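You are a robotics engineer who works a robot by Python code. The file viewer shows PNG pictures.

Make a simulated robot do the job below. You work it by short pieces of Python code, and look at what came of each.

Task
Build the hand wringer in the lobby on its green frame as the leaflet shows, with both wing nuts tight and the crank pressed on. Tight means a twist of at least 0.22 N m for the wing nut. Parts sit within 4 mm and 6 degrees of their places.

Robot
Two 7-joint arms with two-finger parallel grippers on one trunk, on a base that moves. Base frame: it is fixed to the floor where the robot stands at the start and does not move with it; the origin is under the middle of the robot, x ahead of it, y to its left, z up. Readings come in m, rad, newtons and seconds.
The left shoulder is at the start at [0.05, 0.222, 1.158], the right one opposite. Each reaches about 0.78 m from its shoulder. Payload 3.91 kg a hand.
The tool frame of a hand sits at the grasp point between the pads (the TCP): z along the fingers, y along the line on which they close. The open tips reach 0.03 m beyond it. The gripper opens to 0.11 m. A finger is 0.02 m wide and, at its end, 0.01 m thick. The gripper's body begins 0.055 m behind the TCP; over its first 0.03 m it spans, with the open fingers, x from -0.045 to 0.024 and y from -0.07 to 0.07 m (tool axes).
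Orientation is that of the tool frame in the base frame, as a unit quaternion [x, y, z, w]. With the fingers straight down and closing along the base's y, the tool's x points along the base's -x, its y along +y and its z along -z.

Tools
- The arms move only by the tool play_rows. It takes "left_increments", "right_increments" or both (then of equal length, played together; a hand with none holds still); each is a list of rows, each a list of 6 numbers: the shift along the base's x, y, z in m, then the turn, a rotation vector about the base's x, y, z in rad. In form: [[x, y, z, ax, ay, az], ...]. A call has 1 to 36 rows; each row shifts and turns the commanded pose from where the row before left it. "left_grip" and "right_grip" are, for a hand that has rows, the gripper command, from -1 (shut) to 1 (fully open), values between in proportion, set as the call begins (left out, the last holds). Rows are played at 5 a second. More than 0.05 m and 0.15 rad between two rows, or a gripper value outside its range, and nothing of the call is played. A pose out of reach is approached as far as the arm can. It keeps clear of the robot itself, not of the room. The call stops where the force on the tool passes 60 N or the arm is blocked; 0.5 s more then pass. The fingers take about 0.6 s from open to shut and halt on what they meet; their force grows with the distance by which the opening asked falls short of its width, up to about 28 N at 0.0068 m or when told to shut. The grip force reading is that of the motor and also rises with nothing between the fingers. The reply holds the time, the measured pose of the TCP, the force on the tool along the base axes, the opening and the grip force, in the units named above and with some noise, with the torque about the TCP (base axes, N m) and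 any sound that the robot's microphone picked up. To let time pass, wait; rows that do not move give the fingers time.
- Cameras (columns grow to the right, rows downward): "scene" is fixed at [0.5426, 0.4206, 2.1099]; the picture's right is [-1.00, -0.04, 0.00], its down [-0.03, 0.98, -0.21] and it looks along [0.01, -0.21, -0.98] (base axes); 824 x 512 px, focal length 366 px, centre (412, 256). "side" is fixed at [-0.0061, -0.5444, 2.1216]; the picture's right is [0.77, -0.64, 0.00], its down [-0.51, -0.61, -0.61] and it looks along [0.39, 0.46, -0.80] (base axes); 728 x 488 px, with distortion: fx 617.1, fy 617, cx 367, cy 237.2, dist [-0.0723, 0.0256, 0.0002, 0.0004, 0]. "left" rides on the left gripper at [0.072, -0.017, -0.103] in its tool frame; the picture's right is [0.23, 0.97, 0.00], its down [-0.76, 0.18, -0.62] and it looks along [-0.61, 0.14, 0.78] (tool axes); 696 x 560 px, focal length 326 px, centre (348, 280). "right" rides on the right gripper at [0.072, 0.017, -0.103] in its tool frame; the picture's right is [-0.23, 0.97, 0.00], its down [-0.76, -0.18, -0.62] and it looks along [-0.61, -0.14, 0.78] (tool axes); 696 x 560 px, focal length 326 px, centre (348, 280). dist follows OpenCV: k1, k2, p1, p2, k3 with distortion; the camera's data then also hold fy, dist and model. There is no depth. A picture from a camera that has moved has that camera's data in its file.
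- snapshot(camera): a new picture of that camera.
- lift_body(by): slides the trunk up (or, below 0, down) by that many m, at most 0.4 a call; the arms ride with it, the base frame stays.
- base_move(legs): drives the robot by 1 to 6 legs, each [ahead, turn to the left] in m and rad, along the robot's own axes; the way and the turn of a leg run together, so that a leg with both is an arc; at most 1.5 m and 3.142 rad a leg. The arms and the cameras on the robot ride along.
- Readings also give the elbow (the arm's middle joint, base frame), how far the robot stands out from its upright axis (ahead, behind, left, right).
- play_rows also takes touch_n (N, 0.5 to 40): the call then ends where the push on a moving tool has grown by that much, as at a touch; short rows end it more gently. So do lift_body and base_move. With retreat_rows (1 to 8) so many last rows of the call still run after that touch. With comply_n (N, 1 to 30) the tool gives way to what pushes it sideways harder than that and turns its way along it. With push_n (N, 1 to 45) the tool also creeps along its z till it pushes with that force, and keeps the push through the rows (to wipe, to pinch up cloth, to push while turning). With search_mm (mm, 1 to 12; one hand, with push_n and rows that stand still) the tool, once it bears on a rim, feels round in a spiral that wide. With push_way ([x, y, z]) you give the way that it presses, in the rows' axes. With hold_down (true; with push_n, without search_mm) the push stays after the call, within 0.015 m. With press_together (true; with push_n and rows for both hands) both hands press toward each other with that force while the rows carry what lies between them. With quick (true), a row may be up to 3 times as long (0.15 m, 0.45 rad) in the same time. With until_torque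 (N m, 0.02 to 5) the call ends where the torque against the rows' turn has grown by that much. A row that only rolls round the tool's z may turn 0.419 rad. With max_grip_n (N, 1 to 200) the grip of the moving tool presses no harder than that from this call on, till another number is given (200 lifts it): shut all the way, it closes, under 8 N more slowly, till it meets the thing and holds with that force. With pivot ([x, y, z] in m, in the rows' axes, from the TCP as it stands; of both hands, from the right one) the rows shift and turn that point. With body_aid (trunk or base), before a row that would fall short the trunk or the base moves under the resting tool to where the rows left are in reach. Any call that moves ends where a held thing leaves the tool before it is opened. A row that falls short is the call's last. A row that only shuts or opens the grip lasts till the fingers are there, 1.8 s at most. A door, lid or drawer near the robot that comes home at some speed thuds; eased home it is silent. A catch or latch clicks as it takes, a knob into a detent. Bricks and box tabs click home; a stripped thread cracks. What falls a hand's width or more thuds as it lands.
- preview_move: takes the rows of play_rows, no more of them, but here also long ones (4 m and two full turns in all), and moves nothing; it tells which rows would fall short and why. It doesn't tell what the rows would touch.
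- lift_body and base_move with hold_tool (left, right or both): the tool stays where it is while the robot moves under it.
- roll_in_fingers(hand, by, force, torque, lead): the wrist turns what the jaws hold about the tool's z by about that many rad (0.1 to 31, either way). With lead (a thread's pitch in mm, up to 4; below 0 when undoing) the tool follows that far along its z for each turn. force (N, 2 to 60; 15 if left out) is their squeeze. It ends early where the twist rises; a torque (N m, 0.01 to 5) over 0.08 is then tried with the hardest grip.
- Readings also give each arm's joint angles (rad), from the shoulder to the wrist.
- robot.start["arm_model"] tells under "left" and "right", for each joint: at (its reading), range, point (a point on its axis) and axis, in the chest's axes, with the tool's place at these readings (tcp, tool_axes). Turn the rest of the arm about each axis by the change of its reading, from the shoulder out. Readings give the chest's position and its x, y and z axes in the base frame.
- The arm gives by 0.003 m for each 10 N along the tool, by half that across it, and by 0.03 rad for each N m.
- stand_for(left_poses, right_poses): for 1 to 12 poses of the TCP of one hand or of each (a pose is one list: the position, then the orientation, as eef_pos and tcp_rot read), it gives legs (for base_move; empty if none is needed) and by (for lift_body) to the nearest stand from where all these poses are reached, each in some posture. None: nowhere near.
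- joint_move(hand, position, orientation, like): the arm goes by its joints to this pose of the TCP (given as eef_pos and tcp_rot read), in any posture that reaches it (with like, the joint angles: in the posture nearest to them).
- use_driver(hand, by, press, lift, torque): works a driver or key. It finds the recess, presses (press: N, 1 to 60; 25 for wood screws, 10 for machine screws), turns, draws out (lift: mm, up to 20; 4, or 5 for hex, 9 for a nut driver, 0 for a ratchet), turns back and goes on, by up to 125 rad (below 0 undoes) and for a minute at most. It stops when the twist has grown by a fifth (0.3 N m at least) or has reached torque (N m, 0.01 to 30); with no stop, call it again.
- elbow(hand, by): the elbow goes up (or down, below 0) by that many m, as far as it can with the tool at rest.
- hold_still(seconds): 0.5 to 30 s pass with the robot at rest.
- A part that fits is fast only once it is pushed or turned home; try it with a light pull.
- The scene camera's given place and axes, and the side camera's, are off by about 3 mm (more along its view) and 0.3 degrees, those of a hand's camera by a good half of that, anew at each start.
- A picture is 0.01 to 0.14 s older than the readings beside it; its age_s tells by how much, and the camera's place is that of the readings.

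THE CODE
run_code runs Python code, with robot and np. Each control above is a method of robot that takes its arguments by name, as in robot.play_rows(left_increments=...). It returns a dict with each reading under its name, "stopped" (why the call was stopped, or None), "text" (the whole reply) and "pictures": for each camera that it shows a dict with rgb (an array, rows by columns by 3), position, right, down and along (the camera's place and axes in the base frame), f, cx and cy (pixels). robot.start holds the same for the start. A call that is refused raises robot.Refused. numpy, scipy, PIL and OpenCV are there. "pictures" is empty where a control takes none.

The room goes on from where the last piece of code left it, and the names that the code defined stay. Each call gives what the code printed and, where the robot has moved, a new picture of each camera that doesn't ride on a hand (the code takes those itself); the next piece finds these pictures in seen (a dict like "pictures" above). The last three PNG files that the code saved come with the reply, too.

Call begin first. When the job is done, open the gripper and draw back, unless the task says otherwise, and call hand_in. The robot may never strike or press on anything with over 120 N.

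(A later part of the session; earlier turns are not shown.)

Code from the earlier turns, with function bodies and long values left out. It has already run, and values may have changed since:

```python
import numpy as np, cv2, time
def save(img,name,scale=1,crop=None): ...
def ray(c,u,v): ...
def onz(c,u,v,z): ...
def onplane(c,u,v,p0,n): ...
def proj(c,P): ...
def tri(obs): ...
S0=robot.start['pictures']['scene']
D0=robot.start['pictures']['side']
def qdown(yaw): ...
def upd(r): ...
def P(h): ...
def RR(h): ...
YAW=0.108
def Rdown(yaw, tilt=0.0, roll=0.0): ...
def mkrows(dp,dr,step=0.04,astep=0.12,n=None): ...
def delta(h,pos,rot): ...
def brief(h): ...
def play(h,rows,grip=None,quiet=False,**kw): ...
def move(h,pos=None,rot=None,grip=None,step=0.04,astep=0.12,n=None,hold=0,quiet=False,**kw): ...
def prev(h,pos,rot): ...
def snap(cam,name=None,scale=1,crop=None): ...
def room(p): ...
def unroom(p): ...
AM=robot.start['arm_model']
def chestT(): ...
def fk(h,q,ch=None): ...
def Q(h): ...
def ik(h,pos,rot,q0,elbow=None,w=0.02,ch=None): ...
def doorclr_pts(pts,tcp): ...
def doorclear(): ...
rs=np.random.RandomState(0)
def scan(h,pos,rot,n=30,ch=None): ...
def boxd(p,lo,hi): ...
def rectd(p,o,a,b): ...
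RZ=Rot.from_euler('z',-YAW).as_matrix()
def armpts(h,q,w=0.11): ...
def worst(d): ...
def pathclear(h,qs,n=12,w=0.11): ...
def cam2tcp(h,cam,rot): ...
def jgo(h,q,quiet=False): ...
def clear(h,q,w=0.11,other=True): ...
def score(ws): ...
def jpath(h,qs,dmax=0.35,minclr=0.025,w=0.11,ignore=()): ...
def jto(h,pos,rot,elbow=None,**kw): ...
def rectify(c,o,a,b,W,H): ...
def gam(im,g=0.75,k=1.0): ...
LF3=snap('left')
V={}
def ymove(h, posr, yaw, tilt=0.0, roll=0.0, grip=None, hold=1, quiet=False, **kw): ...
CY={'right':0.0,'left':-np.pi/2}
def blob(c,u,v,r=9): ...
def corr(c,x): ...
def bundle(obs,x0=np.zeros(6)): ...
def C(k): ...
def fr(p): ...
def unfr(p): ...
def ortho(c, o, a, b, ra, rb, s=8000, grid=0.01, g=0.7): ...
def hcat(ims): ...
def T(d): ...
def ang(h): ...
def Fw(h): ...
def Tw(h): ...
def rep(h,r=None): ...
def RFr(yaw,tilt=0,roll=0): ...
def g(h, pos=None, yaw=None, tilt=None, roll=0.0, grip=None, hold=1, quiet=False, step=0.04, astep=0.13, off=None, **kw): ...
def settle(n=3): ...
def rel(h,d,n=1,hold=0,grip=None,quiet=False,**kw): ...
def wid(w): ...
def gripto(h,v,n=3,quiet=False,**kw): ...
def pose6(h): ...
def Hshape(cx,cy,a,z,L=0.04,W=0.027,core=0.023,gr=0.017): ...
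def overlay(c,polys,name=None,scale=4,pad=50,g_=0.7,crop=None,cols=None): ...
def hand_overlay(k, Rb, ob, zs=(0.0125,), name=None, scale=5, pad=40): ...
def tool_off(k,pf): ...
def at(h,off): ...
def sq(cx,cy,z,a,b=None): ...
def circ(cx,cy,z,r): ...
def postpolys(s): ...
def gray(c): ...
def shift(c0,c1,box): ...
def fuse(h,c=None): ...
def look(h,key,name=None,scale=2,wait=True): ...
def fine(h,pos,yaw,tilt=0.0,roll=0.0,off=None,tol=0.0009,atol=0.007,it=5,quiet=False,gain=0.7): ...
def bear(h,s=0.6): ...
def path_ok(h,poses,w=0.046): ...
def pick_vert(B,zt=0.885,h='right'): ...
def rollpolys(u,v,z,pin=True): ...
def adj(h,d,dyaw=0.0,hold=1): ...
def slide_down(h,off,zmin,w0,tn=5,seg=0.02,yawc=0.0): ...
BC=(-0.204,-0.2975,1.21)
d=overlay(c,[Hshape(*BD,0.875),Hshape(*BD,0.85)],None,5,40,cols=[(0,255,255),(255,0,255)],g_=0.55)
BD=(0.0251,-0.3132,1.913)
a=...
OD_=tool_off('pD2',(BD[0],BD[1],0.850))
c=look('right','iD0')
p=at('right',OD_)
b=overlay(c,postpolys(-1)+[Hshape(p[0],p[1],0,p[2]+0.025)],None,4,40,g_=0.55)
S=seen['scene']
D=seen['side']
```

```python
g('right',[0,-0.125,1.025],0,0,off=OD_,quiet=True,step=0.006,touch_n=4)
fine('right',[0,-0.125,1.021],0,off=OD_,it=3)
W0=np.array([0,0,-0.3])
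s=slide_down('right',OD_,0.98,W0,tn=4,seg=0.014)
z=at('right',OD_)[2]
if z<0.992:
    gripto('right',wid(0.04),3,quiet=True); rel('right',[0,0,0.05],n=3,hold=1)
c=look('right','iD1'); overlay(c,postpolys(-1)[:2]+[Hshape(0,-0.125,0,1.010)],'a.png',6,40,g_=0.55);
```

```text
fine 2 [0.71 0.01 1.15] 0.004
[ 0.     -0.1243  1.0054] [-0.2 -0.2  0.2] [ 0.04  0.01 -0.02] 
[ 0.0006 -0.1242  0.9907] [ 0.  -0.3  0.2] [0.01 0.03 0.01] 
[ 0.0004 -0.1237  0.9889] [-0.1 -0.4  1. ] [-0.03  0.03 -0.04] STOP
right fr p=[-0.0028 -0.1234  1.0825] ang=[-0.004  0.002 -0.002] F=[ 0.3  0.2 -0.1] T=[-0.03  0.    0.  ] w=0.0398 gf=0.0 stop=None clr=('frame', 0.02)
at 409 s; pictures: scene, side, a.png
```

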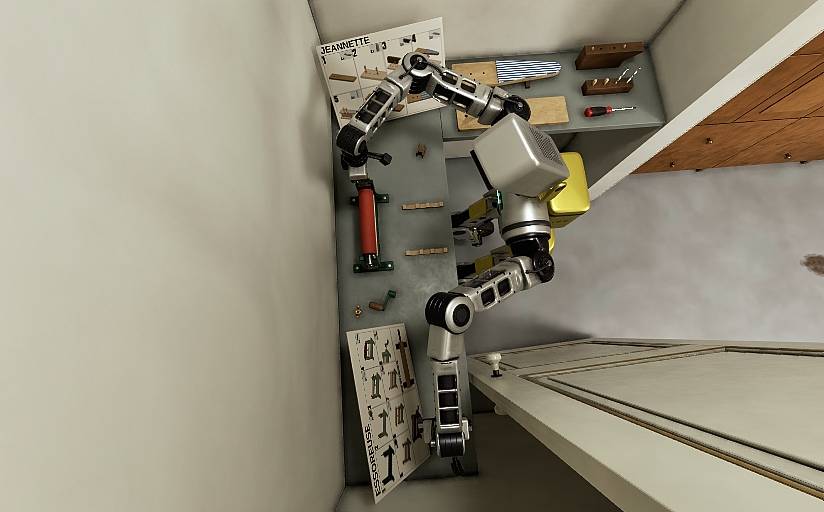

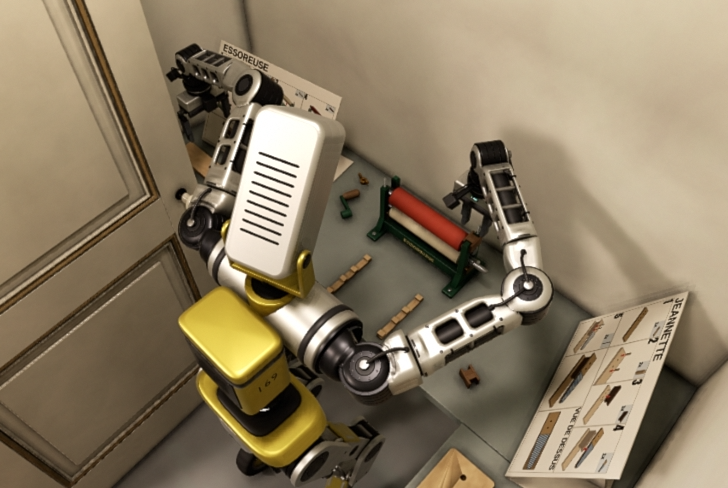

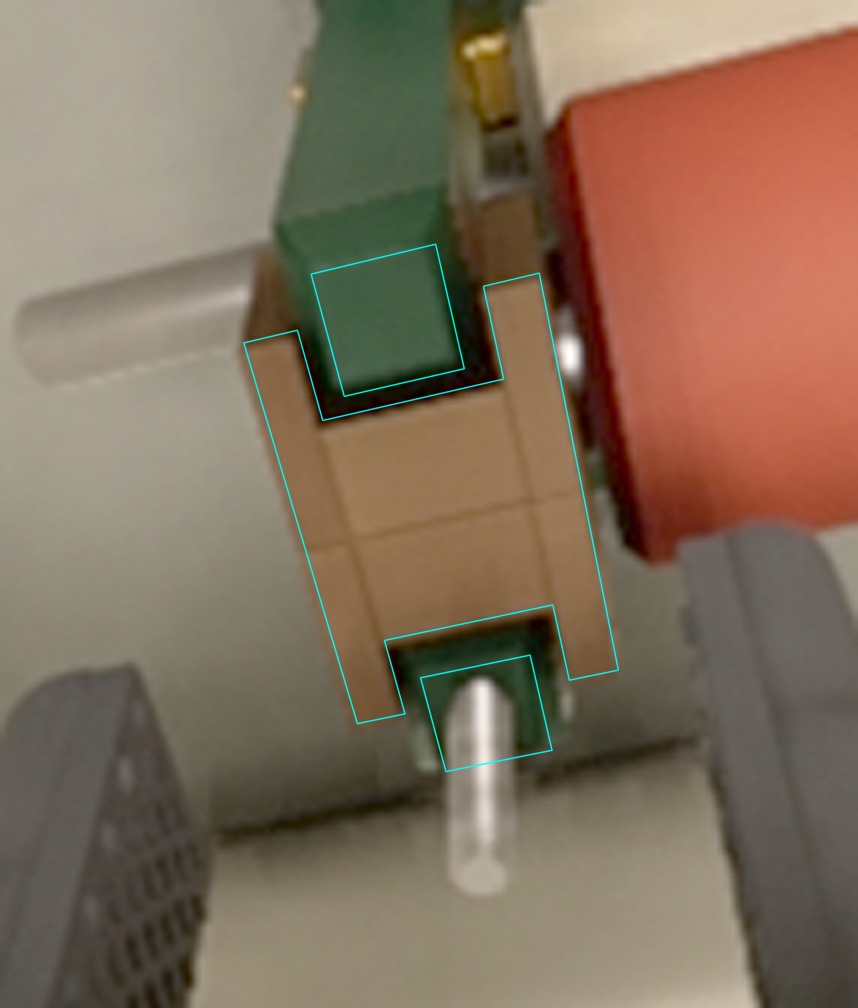

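```python
g('right',[-0.10,-0.22,1.08],0.6,0,grip=wid(0.046),quiet=True)
BC=(-0.2023,-0.2981,1.20)
g('right',[BC[0],BC[1],0.925],BC[2],0); c=look('right','pC2')
def bortho(c,B,z=0.875,s=10000): return ortho(c,(B[0],B[1],z),(np.cos(B[2]),np.sin(B[2]),0),(np.sin(B[2]),-np.cos(B[2]),0),(-0.035,0.035),(-0.025,0.025),s,g=0.55)
save(bortho(c,BC),'a.png')
path_ok('right',[((0,0.125,1.10),0,0),((0,0.125,1.035),0,0)])
print(fr(onz(C('f2'),500/2,532/2,0.85)),fr(onz(C('f2'),930/2,441/2,0.85)),fr(onz(C('f4'),900/2,423/2,0.85)),fr(onz(C('f5'),996/2,300/2,0.85)),fr(onz(C('sA2'),600/1.5,128/1.5,0.85)))
```

```text
right fr p=[-0.2019 -0.2965  0.9235] ang=[ 1.196  0.003 -0.002] F=[-0.2 -0.3 -0.1] T=[-0.04 -0.01  0.  ] w=0.0454 gf=0.1 stop=None clr=('table', 0.036)
(np.float64(0.0095), array([ 1.86, -0.37, -1.57,  0.56,  1.8 , -1.72,  0.95]), ('frame', 0.036))
(np.float64(0.0031), array([ 1.72, -0.37, -1.57,  0.6 ,  1.69, -1.65,  0.97]), ('frame', -0.012))
[ 0.1277 -0.3021  0.85  ] [ 0.1261 -0.0224  0.85  ] [0.1303 0.2005 0.85  ] [ 0.1275 -0.127   0.85  ] [ 0.1281 -0.2721  0.85  ]
at 413 s; pictures: scene, side, a.png
```

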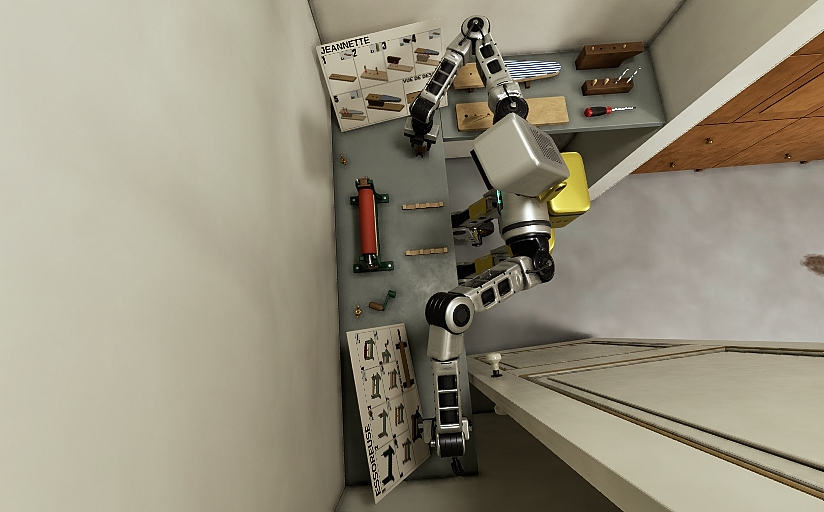

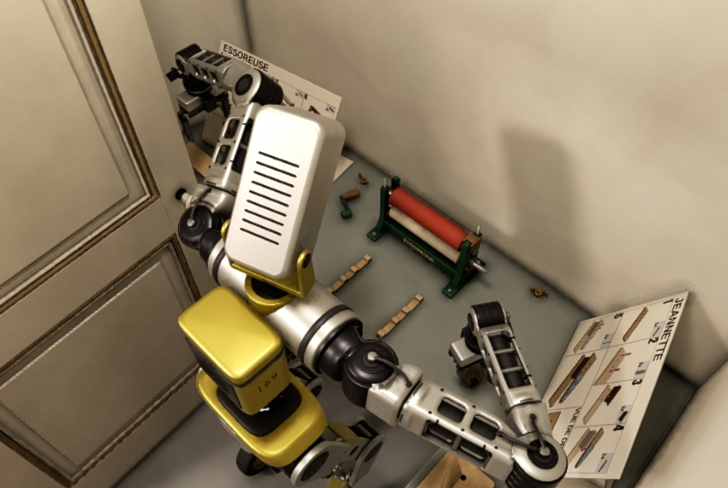

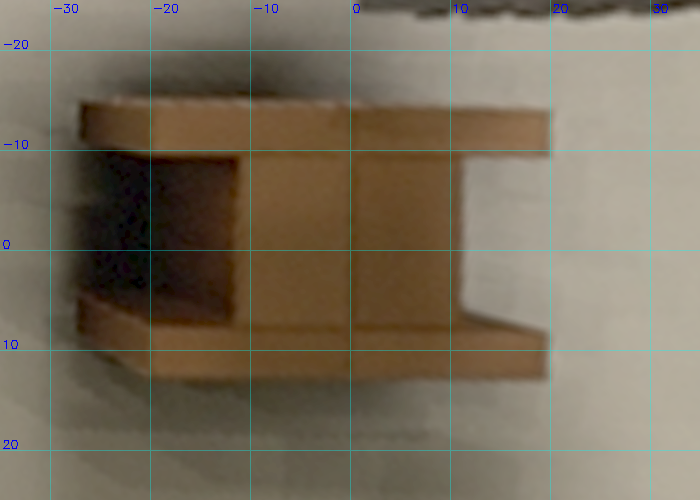

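```python
BC=(-0.2030,-0.2978,1.195); TIP=np.array([0,0,0.03]); T2=-0.35
g('right',[BC[0]-0.001,BC[1]-0.002,0.89],BC[2],T2,off=TIP,quiet=True)
fine('right',[BC[0]-0.0007,BC[1]-0.002,0.885],BC[2],T2,off=TIP,it=3)
z=at('right',TIP)[2]; rel('right',[0,0,0.8655-z],n=4,hold=1,touch_n=5,quiet=True)
gripto('right',-1,4)
c=look('right','pC3'); a=bortho(c,BC)
OC_=tool_off('pC3',(BC[0],BC[1],0.850)); print(OC_); OC_[1]=0
rel('right',[0,0,0.06],n=3,quiet=True)
g('right',[-0.13,-0.24,1.06],2.0,T2,off=OC_,quiet=True)
g('right',[-0.08,-0.05,1.07],np.pi,T2,off=OC_,quiet=True)
g('right',[0,0.125,1.065],np.pi,T2,off=OC_)
g('right',[0,0.125,1.048],np.pi,T2,off=OC_); print(Q('right'))
c=look('right','iC0'); p=at('right',OC_); print(p)
b=overlay(c,postpolys(1)+[Hshape(p[0],p[1],0,p[2]+0.025)],None,4,40,g_=0.55)
save(hcat([a,b]),'a.png')
```

```text
fine 2 [-0.54  0.55 -1.4 ] 0.0068
right fr p=[-0.2    -0.2903  0.8945] ang=[ 1.203 -0.354  0.   ] F=[-0.2  0.5  0.6] T=[ 0.02 -0.    0.  ] w=0.0268 gf=28.3 stop=None clr=('table', 0.008)
[-0.008   0.0003  0.0439]
right fr p=[-0.0073  0.1253  1.106 ] ang=[ 3.141 -0.351 -0.004] F=[-0.1  0.7 -0.3] T=[ 0.02 -0.02  0.01] w=0.0268 gf=27.7 stop=None clr=('frame', 0.044)
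right fr p=[-0.005   0.1269  1.0918] ang=[ 3.141 -0.35  -0.002] F=[0.1 0.1 0. ] T=[ 0.03 -0.02  0.  ] w=0.0268 gf=27.9 stop=None clr=('frame', 0.031)
[ 1.908 -0.229 -1.658  1.044  1.602 -1.487 -1.876]
[0.0018 0.1262 1.0481]
at 426 s; pictures: scene, side, a.png
```

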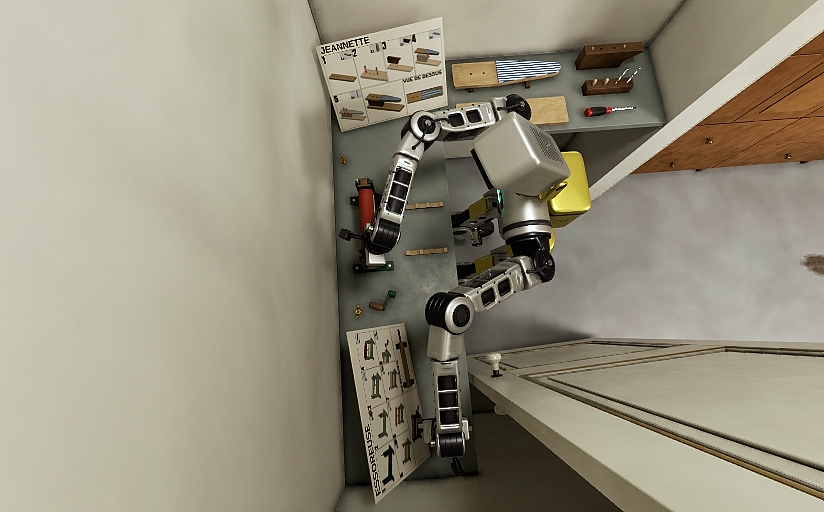

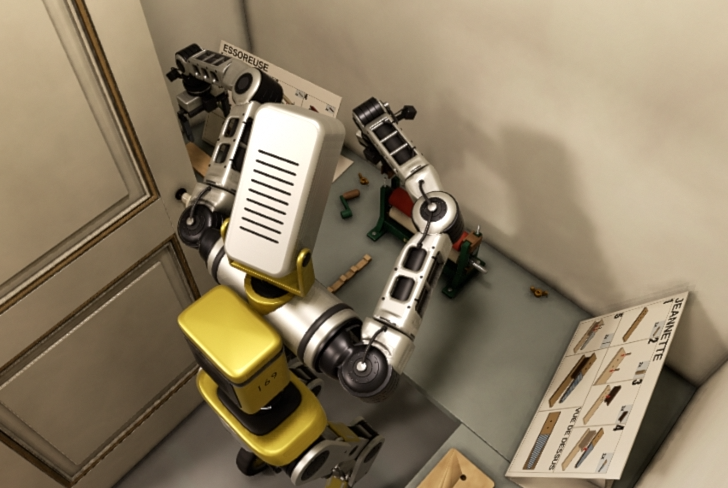

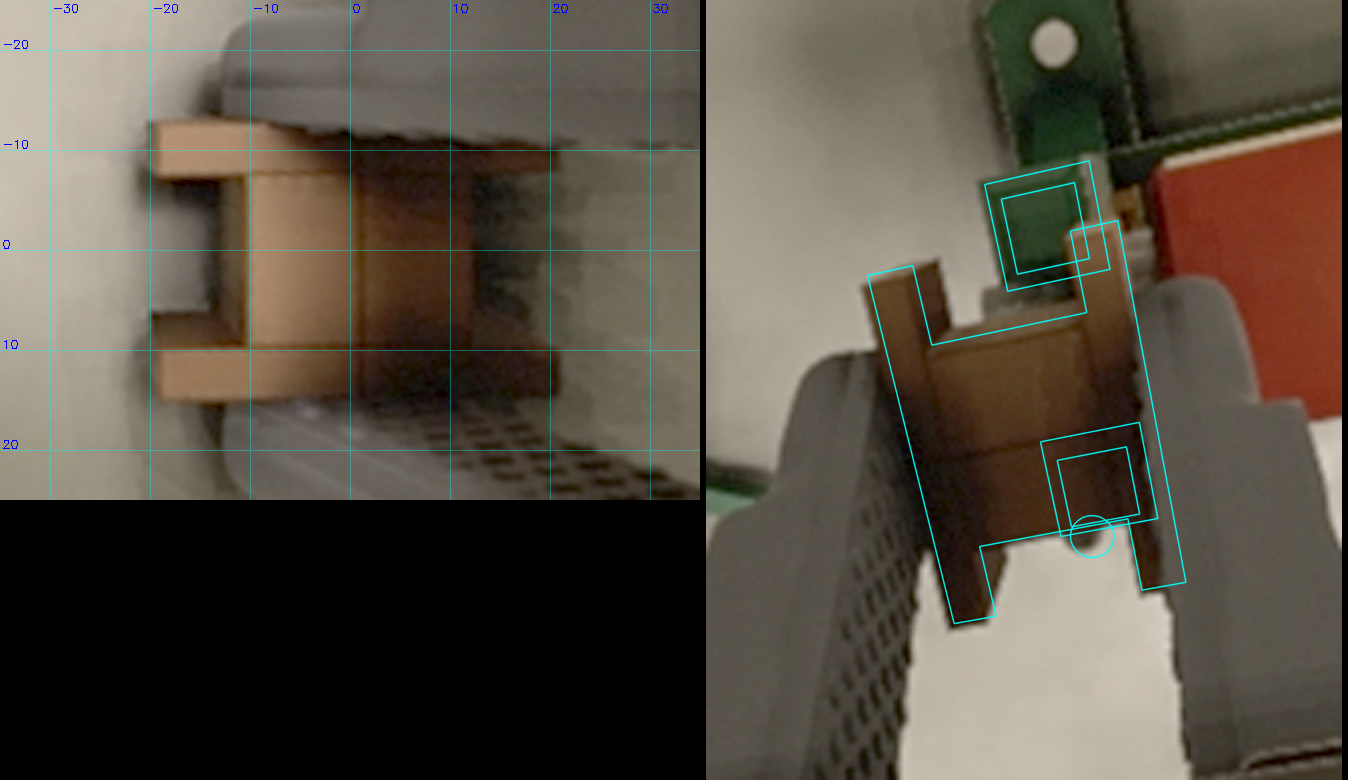

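```python
OC_[0]-=0.0006
g('right',[0,0.125,1.025],np.pi,T2,off=OC_,quiet=True,step=0.006,touch_n=4)
fine('right',[0,0.125,1.021],np.pi,T2,off=OC_,it=3)
s=slide_down('right',OC_,0.98,W0,tn=4,seg=0.014)
z=at('right',OC_)[2]
if z<0.994:
    gripto('right',wid(0.04),3,quiet=True); rel('right',[-0.015,0,0.05],n=3,hold=1)
c=look('right','iC1'); overlay(c,postpolys(1)[:2]+[Hshape(0,0.125,0,1.010)],'a.png',6,40,g_=0.55);
```

```text
fine 3 [ 0.52 -0.15 -0.42] 0.0063
[-0.0007  0.1254  1.0094] [ 1.6 -0.1  1.6] [-0.02 -0.06 -0.01] 
[-0.0009  0.1252  0.9969] [ 4.4 -0.1  1.7] [-0.01 -0.13  0.  ] 
[-0.0003  0.1252  0.9904] [ 0.2 -0.4  0.6] [-0.03  0.02  0.  ] STOP
right fr p=[-0.0195  0.1283  1.0834] ang=[ 3.144 -0.348  0.003] F=[0.4 0.1 0.2] T=[ 0.02  0.02 -0.02] w=0.0394 gf=0.0 stop=None clr=('frame', 0.024)
at 439 s; pictures: scene, side, a.png
```

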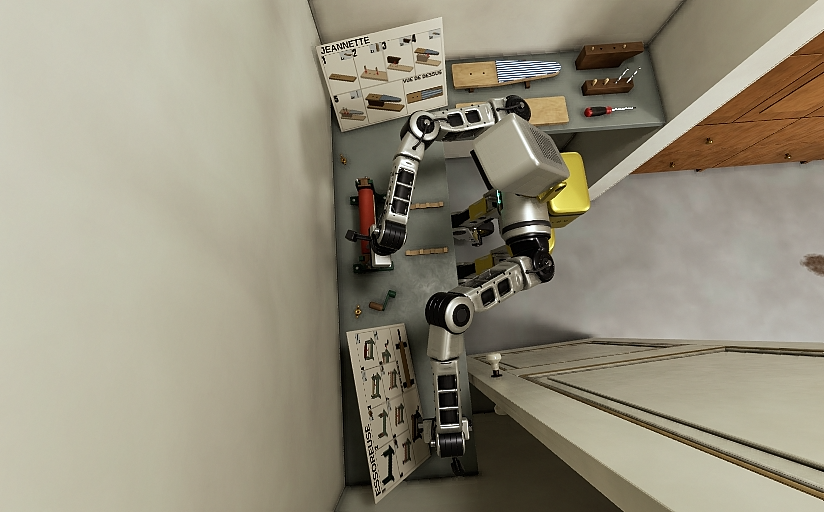

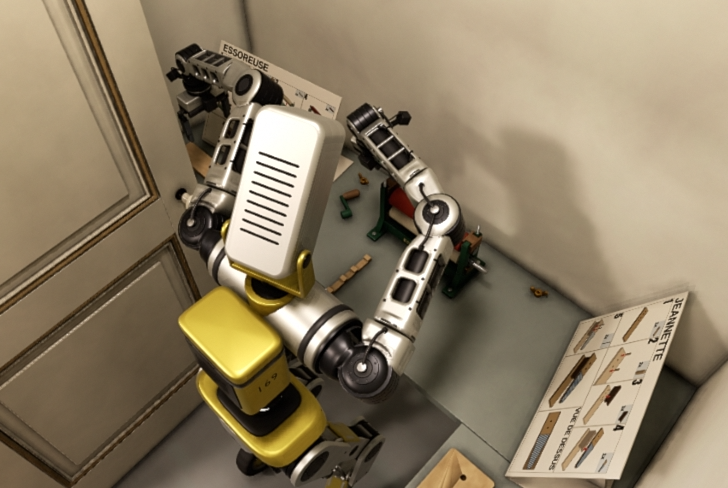

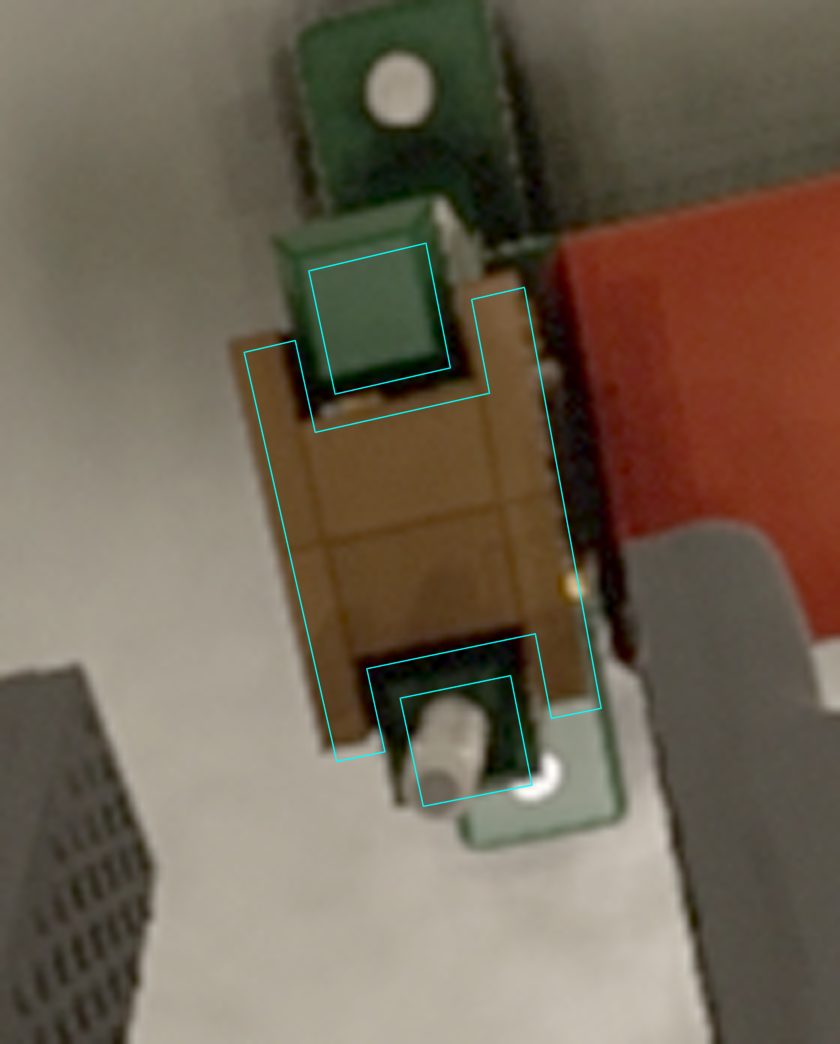

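```python
g('right',[-0.10,0.07,1.10],np.pi/2,0,grip=1,quiet=True)
g('right',[-0.11,0.06,1.08],0.0,0.4,quiet=True)
g('right',[-0.085,0.085,1.04],0.0,0.9); c=look('right','fv1')
a=ortho(c,(-0.02,0,0),(0,-1,0),(0,0,-1),(-0.16,-0.09),(-1.05,-0.89),5500,g=0.55)
g('right',[-0.085,-0.10,1.04],0.0,0.9); c=look('right','fv2')
b=ortho(c,(-0.02,0,0),(0,-1,0),(0,0,-1),(0.09,0.19),(-1.05,-0.89),5500,g=0.55)
save(hcat([a,b]),'a.png')
```

```text
right fr p=[-0.0868  0.085   1.041 ] ang=[ 0.002  0.904 -0.005] F=[ 0.9  1.  -0.1] T=[0.   0.   0.01] w=0.1099 gf=0.1 stop=None clr=('frame', 0.025)
right fr p=[-0.0833 -0.1013  1.0407] ang=[ 0.006  0.899 -0.004] F=[-0.   0.6  0. ] T=[0.02 0.03 0.02] w=0.1099 gf=0.0 stop=None clr=('frame', 0.019)
at 449 s; pictures: scene, side, a.png
```

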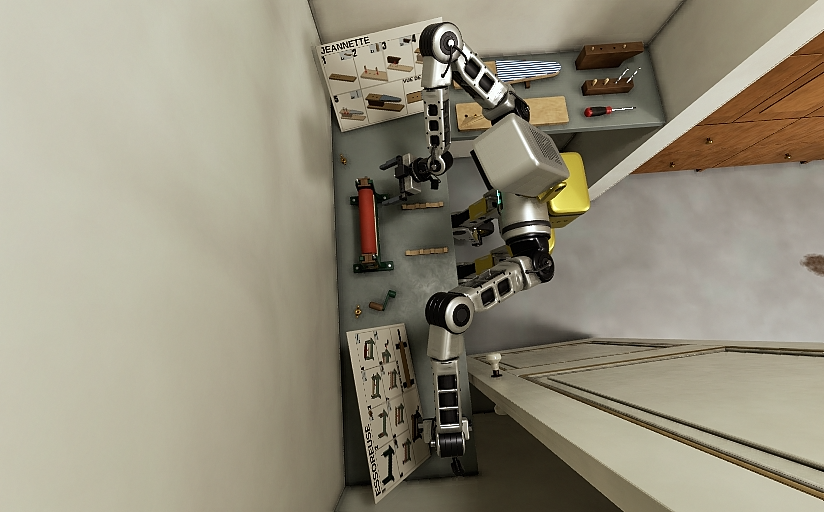

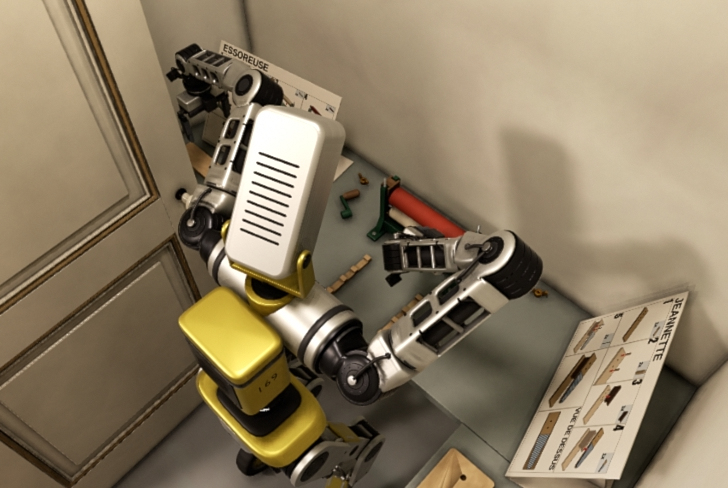

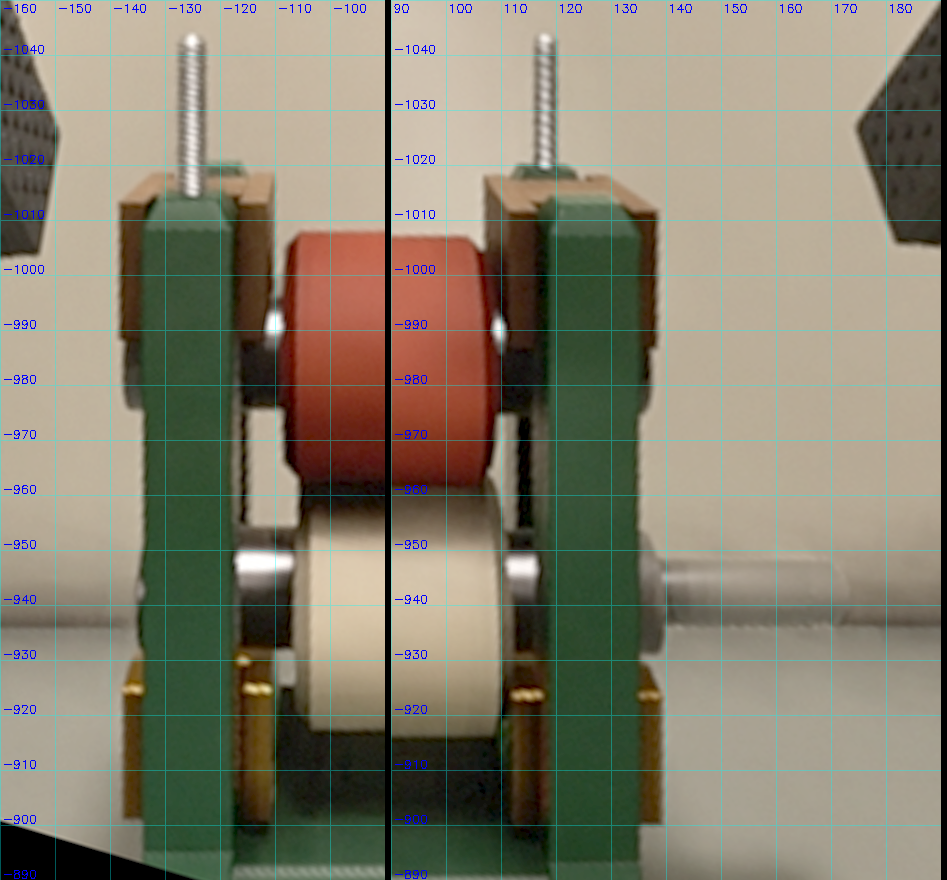

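```python
g('right',[-0.13,-0.22,1.10],0.0,0.3,quiet=True)
c=look('left','bar2','a.png',1.5)
print(room(tri([(V['bar1'],318,287),(LF3,387.3,68)])[0]),room(tri([(V['bar1'],312,267),(LF3,430,78.7)])[0]))
for z in(0.862,0.866):
    print(z,room(onz(V['bar1'],263.5,277,z)),room(onz(V['bar1'],318,287,z)),room(onz(V['bar1'],312,267,z)),room(onz(V['bar1'],288,0,z)),room(onz(V['bar1'],382.5,0,z)),room(onz(LF3,696-62/1.5,560-447/1.5,z)))
print(Q('left'),clear('left',Q('left')))
```

```text
[0.5232 0.4407 0.8647] [0.5136 0.4661 0.8647]
0.862 [0.4625 0.4392 0.862 ] [0.5226 0.4386 0.862 ] [0.5118 0.4644 0.862 ] [0.4626 0.6739 0.862 ] [0.5224 0.6877 0.862 ] [0.5258 0.7443 0.862 ]
0.866 [0.4631 0.4425 0.866 ] [0.5223 0.4419 0.866 ] [0.5116 0.4674 0.866 ] [0.4632 0.6739 0.866 ] [0.5221 0.6875 0.866 ] [0.5251 0.7382 0.866 ]
[2.089 0.305 1.803 1.396 0.995 1.309 0.003] {'door': 0.059, 'knob': 0.147, 'wall': 0.238, 'rwall': 0.872, 'lwall': 0.077, 'table': 0.151, 'leaf': 0.056, 'leafJ': 0.734, 'frame': 0.295, 'other': 0.387, 'head': 0.195}
at 451 s; pictures: scene, side, a.png
```

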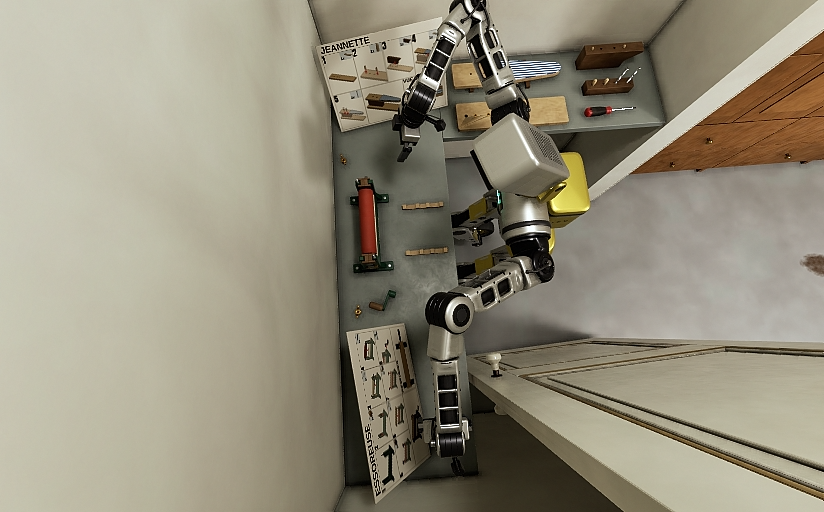

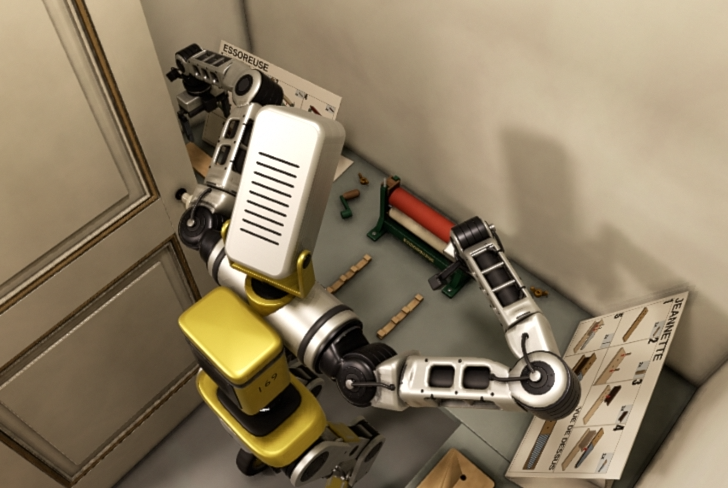

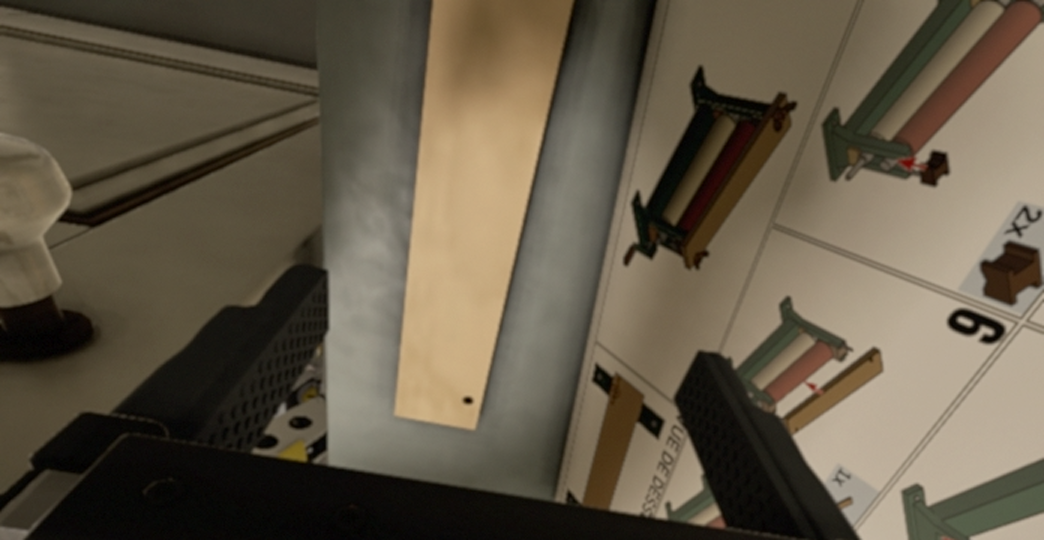

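```python
HELD={'left':None,'right':None}
_armpts=armpts
BARP=np.array([(x,y,0.025,0.014) for x in np.linspace(-0.14,0.14,9) for y in(-0.02,0.02)])
def armpts(h,q,w=0.11):
    p_,r_=_armpts(h,q,w)
    if HELD[h] is not None:
        p,R,_=fk(h,q); e=(p+HELD[h][:,:3]@R.T)@RZ.T
        return np.vstack([p_,e]),np.r_[r_,HELD[h][:,3]]
    return p_,r_
print(clear('right',Q('right')))
RB=Rdown(YAW-np.pi/2)
qg=[]
q=Q('left')
for z in(0.98,0.92,0.8825):
    q,ep,er,pts=ik('left',unroom((0.4926,0.5905,z)),RB,q,unroom((0.53,0.32,1.25)),w=0.005); qg.append(q); print(q,ep,room(pts[3]),clear('left',q,0.08))
HELD['left']=BARP
ql=[]
for p in[(0.50,0.5905,0.93),(0.52,0.50,1.0),(0.56,0.46,1.15),(0.58,0.45,1.22)]:
    q,ep,er,pts=ik('left',unroom(p),RB,q); ql.append(q); print(q,ep,room(pts[3]),worst(clear('left',q,0.06)))
qE,ep,er,pts=ik('left',unfr((-0.06,0.06,1.17)),RFr(-np.pi/2),np.array([2.035,0.513,-1.538,1.518,1.977,-1.836,-0.5])); print(qE,ep,room(pts[3]),worst(clear('left',qE,0.06)))
HELD['left']=None
```

```text
{'door': 0.655, 'knob': 0.612, 'wall': 0.227, 'rwall': 0.16, 'lwall': 0.931, 'table': 0.212, 'leaf': 0.495, 'leafJ': 0.177, 'frame': 0.089, 'other': 0.387, 'head': 0.115}
[ 1.9587  0.2975  1.8244  1.5512  1.1697  1.2318 -0.1616] 4.274452199420746e-07 [0.5187 0.3168 1.2584] {'door': 0.03, 'knob': 0.109, 'wall': 0.244, 'rwall': 0.872, 'lwall': 0.086, 'table': 0.093, 'leaf': 0.066, 'leafJ': 0.731, 'frame': 0.264, 'other': 0.386, 'head': 0.202}
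[ 1.887   0.3543  1.9653  1.5388  1.2195  1.0979 -0.178 ] 6.194767433654208e-07 [0.5202 0.3317 1.2351] {'door': 0.03, 'knob': 0.093, 'wall': 0.243, 'rwall': 0.874, 'lwall': 0.087, 'table': 0.033, 'leaf': 0.036, 'leafJ': 0.732, 'frame': 0.256, 'other': 0.388, 'head': 0.215}
[ 1.8514  0.406   2.0701  1.5094  1.2218  1.0009 -0.1759] 1.092343400508119e-06 [0.5173 0.3448 1.2222] {'door': 0.03, 'knob': 0.095, 'wall': 0.246, 'rwall': 0.876, 'lwall': 0.087, 'table': -0.004, 'leaf': 0.02, 'leafJ': 0.733, 'frame': 0.258, 'other': 0.39, 'head': 0.225}
[ 1.9312  0.3536  1.9742  1.5231  1.1607  1.0889 -0.1345] 1.6145268859496872e-07 [0.5167 0.3314 1.2465] ('lwall', 0.035)
[ 2.0864  0.0081  1.9087  1.8196  1.111   1.1541 -0.0696] 5.783725347752634e-07 [0.5208 0.2324 1.2985] ('door', 0.047)
[ 2.252  -0.172   1.7277  1.6266  0.9028  1.5211  0.1866] 6.032746671588094e-07 [0.4912 0.1795 1.3419] ('head', 0.087)
[ 2.3153 -0.155   1.6783  1.4013  0.8474  1.7086  0.312 ] 5.08278421302429e-07 [0.4788 0.1847 1.3573] ('head', 0.08)
[ 2.0331  0.3801 -1.5411  1.4651  1.9854 -1.8077 -0.4203] 1.558153073750941e-07 [0.5124 0.303  1.2846] ('other', 0.068)
at 451 s; pictures: none, as the robot has not moved
```

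```python
def vline(obs):
    A=[];b=[]
    for c,u,v in obs:
        o,d=ray(c,u,v); n=np.array([-d[1],d[0]]); n/=np.linalg.norm(n); A.append(n); b.append(n@o[:2])
    x=np.linalg.lstsq(np.array(A),np.array(b),rcond=None)[0]; return room(np.r_[x,0]),np.array(A)@x-b
print(vline([(S0,430+500/4,310+465/4),(S0,430+900/4,310+765/4),(D0,279/2,1),(D0,355/2,250/2)]))
HELD['left']=BARP
qS=ql[-1]
def pscore(ws,n=7):
    qs=[qS]+list(ws)+[qE]; v=[]
    for a,b in zip(qs[:-1],qs[1:]):
        for s in np.linspace(0,1,n)[1:]: v.append(worst(clear('left',a+(b-a)*s,0.06))[1])
    v=np.array(v); return -0.01*np.log(np.exp(-v/0.01).sum()),v.min()
ws=np.array([[2.05,-0.2,1.2,1.35,1.2,1.2,0.3],[1.8,-0.05,0.0,1.25,1.6,-0.3,0.0],[1.95,0.35,-0.9,1.4,1.9,-1.4,-0.3]])
best=pscore(ws); print(best); t0=time.time(); rng=np.array(AM['left']['range'])
while time.time()-t0<25:
    w2=np.clip(ws+rs.randn(3,7)*0.15*(rs.rand(3,7)<0.3),rng[:,0]+0.15,rng[:,1]-0.15); s=pscore(w2)
    if s[0]>best[0]+0.0005: ws,best=w2,s
print(best,ws)
for a,b in zip([qS]+list(ws),list(ws)+[qE]):
    for s in np.linspace(0,1,4)[1:]:
        q=a+(b-a)*s; p,R,pts=fk('left',q); print(room(p),np.round(room(R[:,0]),2),np.round(room(R[:,2]),2),worst(clear('left',q,0.06)))
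HELD['left']=None
```

```text
(array([0.3957, 0.5013, 0.    ]), array([-0.0039,  0.004 ,  0.0008, -0.001 ]))
(np.float64(0.037334686678636576), np.float64(0.042))
(np.float64(0.05923739148476001), np.float64(0.068)) [[ 2.0557 -0.2183  1.2     1.3964  1.2     1.0374  0.3096]
 [ 1.7969 -0.0932  0.0391  1.2465  1.5196  0.604   0.2653]
 [ 2.1652  0.5187 -1.108   1.2508  1.801  -1.8571 -0.2666]]
[0.5949 0.5024 1.2433] [-0.08  0.95  0.31] [ 0.1   0.32 -0.94] ('head', 0.088)
[0.6078 0.5433 1.2893] [-0.16  0.79  0.59] [ 0.17  0.61 -0.77] ('lwall', 0.096)
[0.6203 0.5638 1.3538] [-0.25  0.55  0.8 ] [ 0.22  0.84 -0.5 ] ('head', 0.102)
[0.5873 0.544  1.4976] [-0.33  0.09  0.94] [ 0.14  0.99 -0.04] ('door', 0.105)
[0.5811 0.4475 1.6191] [-0.31 -0.39  0.86] [0.09 0.89 0.44] ('door', 0.124)
[0.6126 0.2933 1.6823] [-0.24 -0.78  0.58] [0.11 0.57 0.81] ('head', 0.135)
[0.5692 0.0695 1.7201] [ 0.08 -0.87 -0.48] [ 0.06 -0.48  0.88] ('head', 0.141)
[ 0.6341 -0.0183  1.552 ] [ 0.18  0.07 -0.98] [ 0.4  -0.92  0.  ] ('wall', 0.13)
[0.6621 0.1227 1.3727] [-0.25  0.85 -0.47] [ 0.4  -0.35 -0.84] ('wall', 0.092)
[0.6663 0.0917 1.3069] [-0.19  0.93 -0.31] [ 0.28 -0.25 -0.93] ('wall', 0.098)
[0.6607 0.0699 1.2382] [-0.11  0.98 -0.15] [ 0.14 -0.13 -0.98] ('other', 0.103)
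[0.6451 0.0579 1.17  ] [-0.01  1.   -0.  ] [ 0.  0. -1.] ('other', 0.068)
at 451 s; pictures: none, as the robot has not moved
```

```python
CY['left']=-np.pi/2
gripto('left',wid(0.08),3); print(Q('left'))
ok=jpath('left',[qg[0],qg[1]],w=0.08,minclr=0.02)
c=look('left','bar3'); print(room(c['tcp']),ang('left'),Q('left'))
BF=fr(unroom((0.4926,0.5905,0.864))); print(BF)
save(ortho(c,(BF[0],BF[1],0.864),(0,-1,0),(-1,0,0),(-0.09,0.16),(-0.06,0.06),4000,g=0.6),'a.png')
```

```text
left fr p=[-0.1791  0.6044  1.039 ] ang=[-1.582  0.001  0.001] F=[-1.  -0.4 -0.7] T=[ 0.01 -0.03  0.01] w=0.0799 gf=0.1 stop=None clr=('door', 0.059)
[2.089 0.305 1.803 1.396 0.997 1.309 0.003]
plan 2 steps, least clearance ('door', 0.03)
left: p=[0.4268 0.6395 0.9206] ypr=[-1.4633  0.      0.    ] F=[-0.2  0.1 -0.3] T=[-0.01  0.03 -0.01] w=0.0799 gf=0.1 elb=[0.4837 0.3846 1.2312] stop=None [ 1.868  0.346  1.957  1.541  1.243  1.112 -0.185] ('door', 0.03)
[0.4931 0.5903 0.92  ] [-1.5823 -0.0038  0.0005] [ 1.869  0.346  1.957  1.541  1.243  1.11  -0.185]
[-0.207   0.5942  0.864 ]
at 454 s; pictures: scene, side, a.png
```

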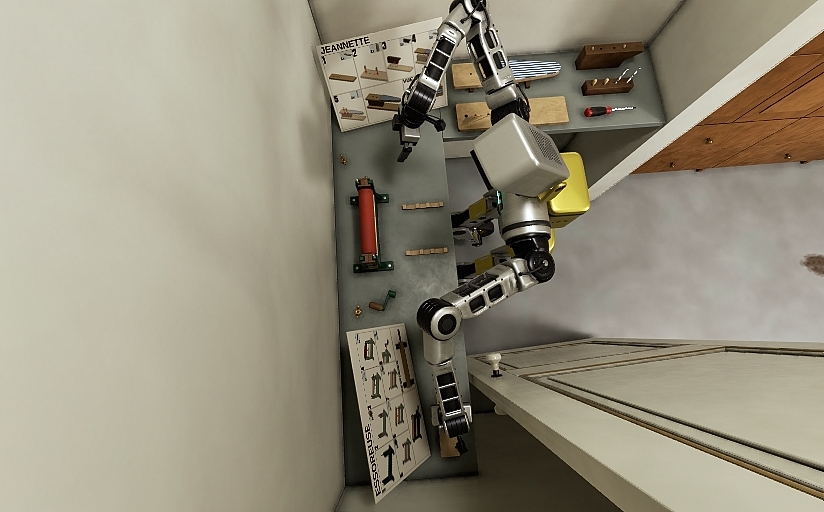

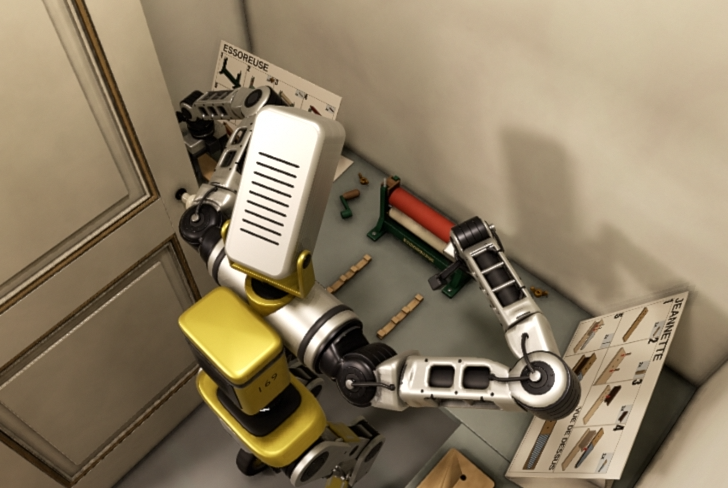

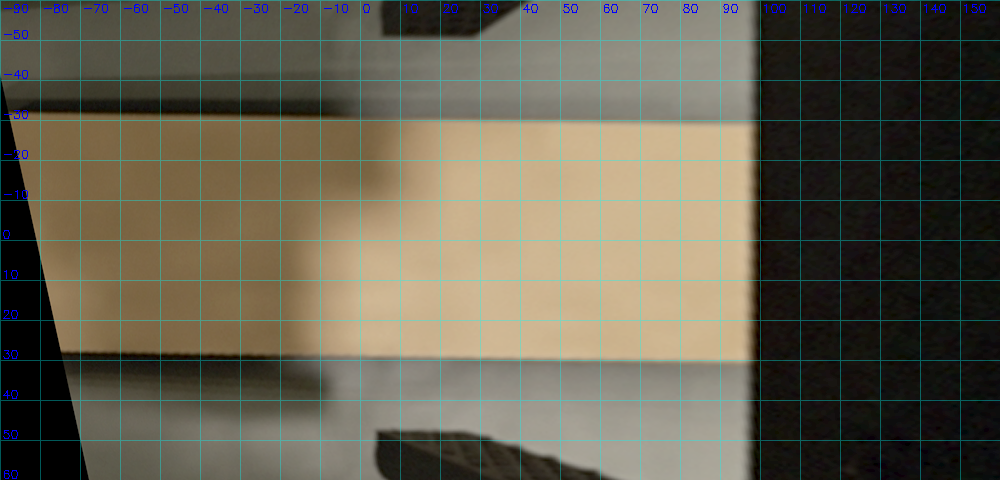

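```python
rel('left',[0.0005,0,-0.02],n=5,touch_n=4); print(Q('left'))
z=fr(fuse('left')[0])[2]
rel('left',[0,0,0.882-z],n=6,hold=1,touch_n=4); print(Q('left'))
gripto('left',-1,4)
c=look('left','bar4'); print(room(c['tcp']))
rel('left',[0.003,0,0.025],n=5,hold=2); print(bear('left',1),Tw('left'),Q('left'))
HELD['left']=BARP
c=look('left','bar5','a.png',1.5)
```

```text
left fr p=[-0.2066  0.5941  0.8998] ang=[-1.583 -0.     0.   ] F=[-0.1  0.2  0.3] T=[ 0.01 -0.02  0.02] w=0.0799 gf=0.0 stop=None clr=('table', 0.012)
[ 1.831  0.361  1.998  1.531  1.271  1.077 -0.194]
left fr p=[-0.2069  0.593   0.8808] ang=[-1.583 -0.     0.   ] F=[-0.1  0.1 -0.1] T=[0.   0.02 0.01] w=0.0799 gf=0.0 stop=None clr=('table', -0.006)
[ 1.794  0.379  2.037  1.51   1.293  1.049 -0.195]
left fr p=[-0.2068  0.5929  0.8807] ang=[-1.583  0.     0.003] F=[-0.1  0.4  0.6] T=[0.01 0.01 0.01] w=0.0575 gf=27.8 stop=None clr=('table', -0.007)
[0.4933 0.5894 0.8807]
left fr p=[-0.2022  0.5942  0.9049] ang=[-1.583 -0.     0.   ] F=[ 0.3 -0.1 -1.9] T=[-0.02  0.03 -0.02] w=0.0575 gf=28.2 stop=None clr=('table', 0.019)
[-0.0424  0.2367 -1.96  ] [-0.0099  0.0012 -0.01  ] [ 1.836  0.356  1.986  1.52   1.262  1.093 -0.178]
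at 462 s; pictures: scene, side, a.png
```

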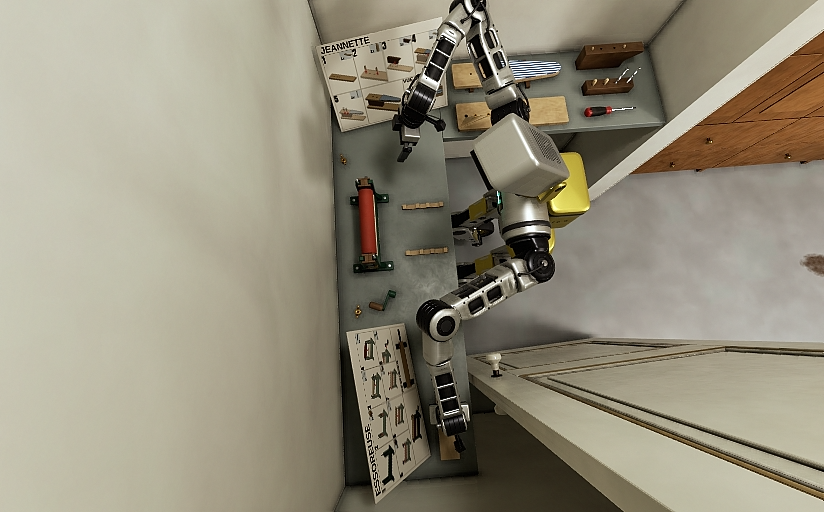

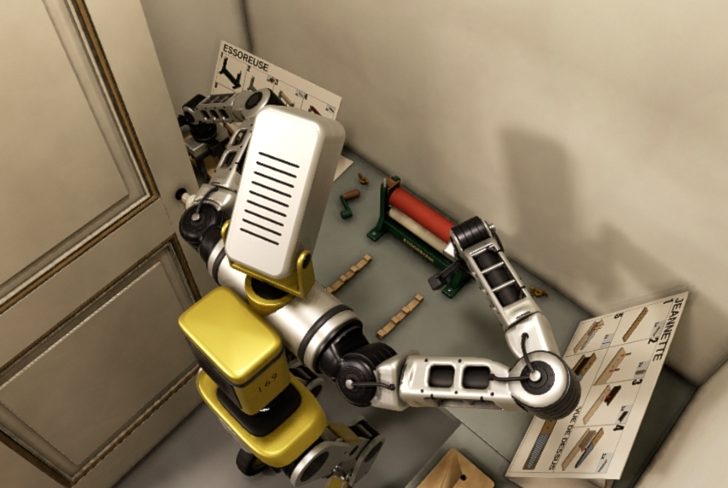

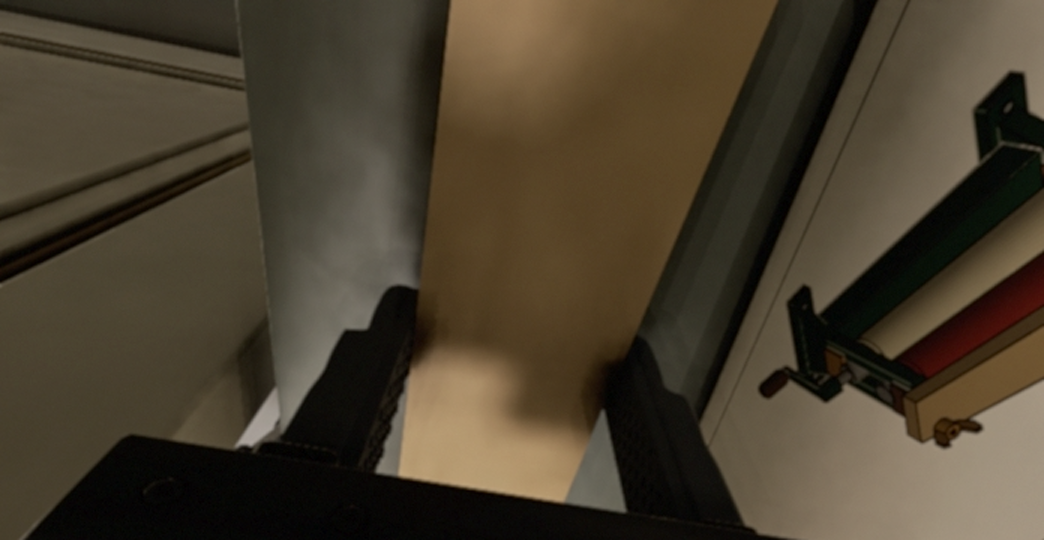

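```python
ok=jpath('left',ql,w=0.06,minclr=0.015,dmax=0.2,ignore=('table',))
print(bear('left'),Tw('left'))
c=look('left','bar6')
def edgecheck(k0,k1,name):
    a=gam(V[k0]['rgb'][:340],0.6);b=gam(V[k1]['rgb'][:340],0.6); save(hcat([a,b]),name)
edgecheck('bar5','bar6','a.png')
```

```text
plan 7 steps, least clearance ('leaf', 0.032)
left: p=[0.5275 0.5123 1.2231] ypr=[-1.4661 -0.0043  0.0012] F=[ 0.2 -0.2 -1.5] T=[-0.04 -0.01  0.03] w=0.0575 gf=28.3 elb=[0.4471 0.2393 1.3702] stop=None [ 2.354 -0.145  1.728  1.395  0.806  1.684  0.335] ('head', 0.076)
[-0.0421 -0.0151 -1.78  ] [-0.0012 -0.0099  0.    ]
at 469 s; pictures: scene, side, a.png
```

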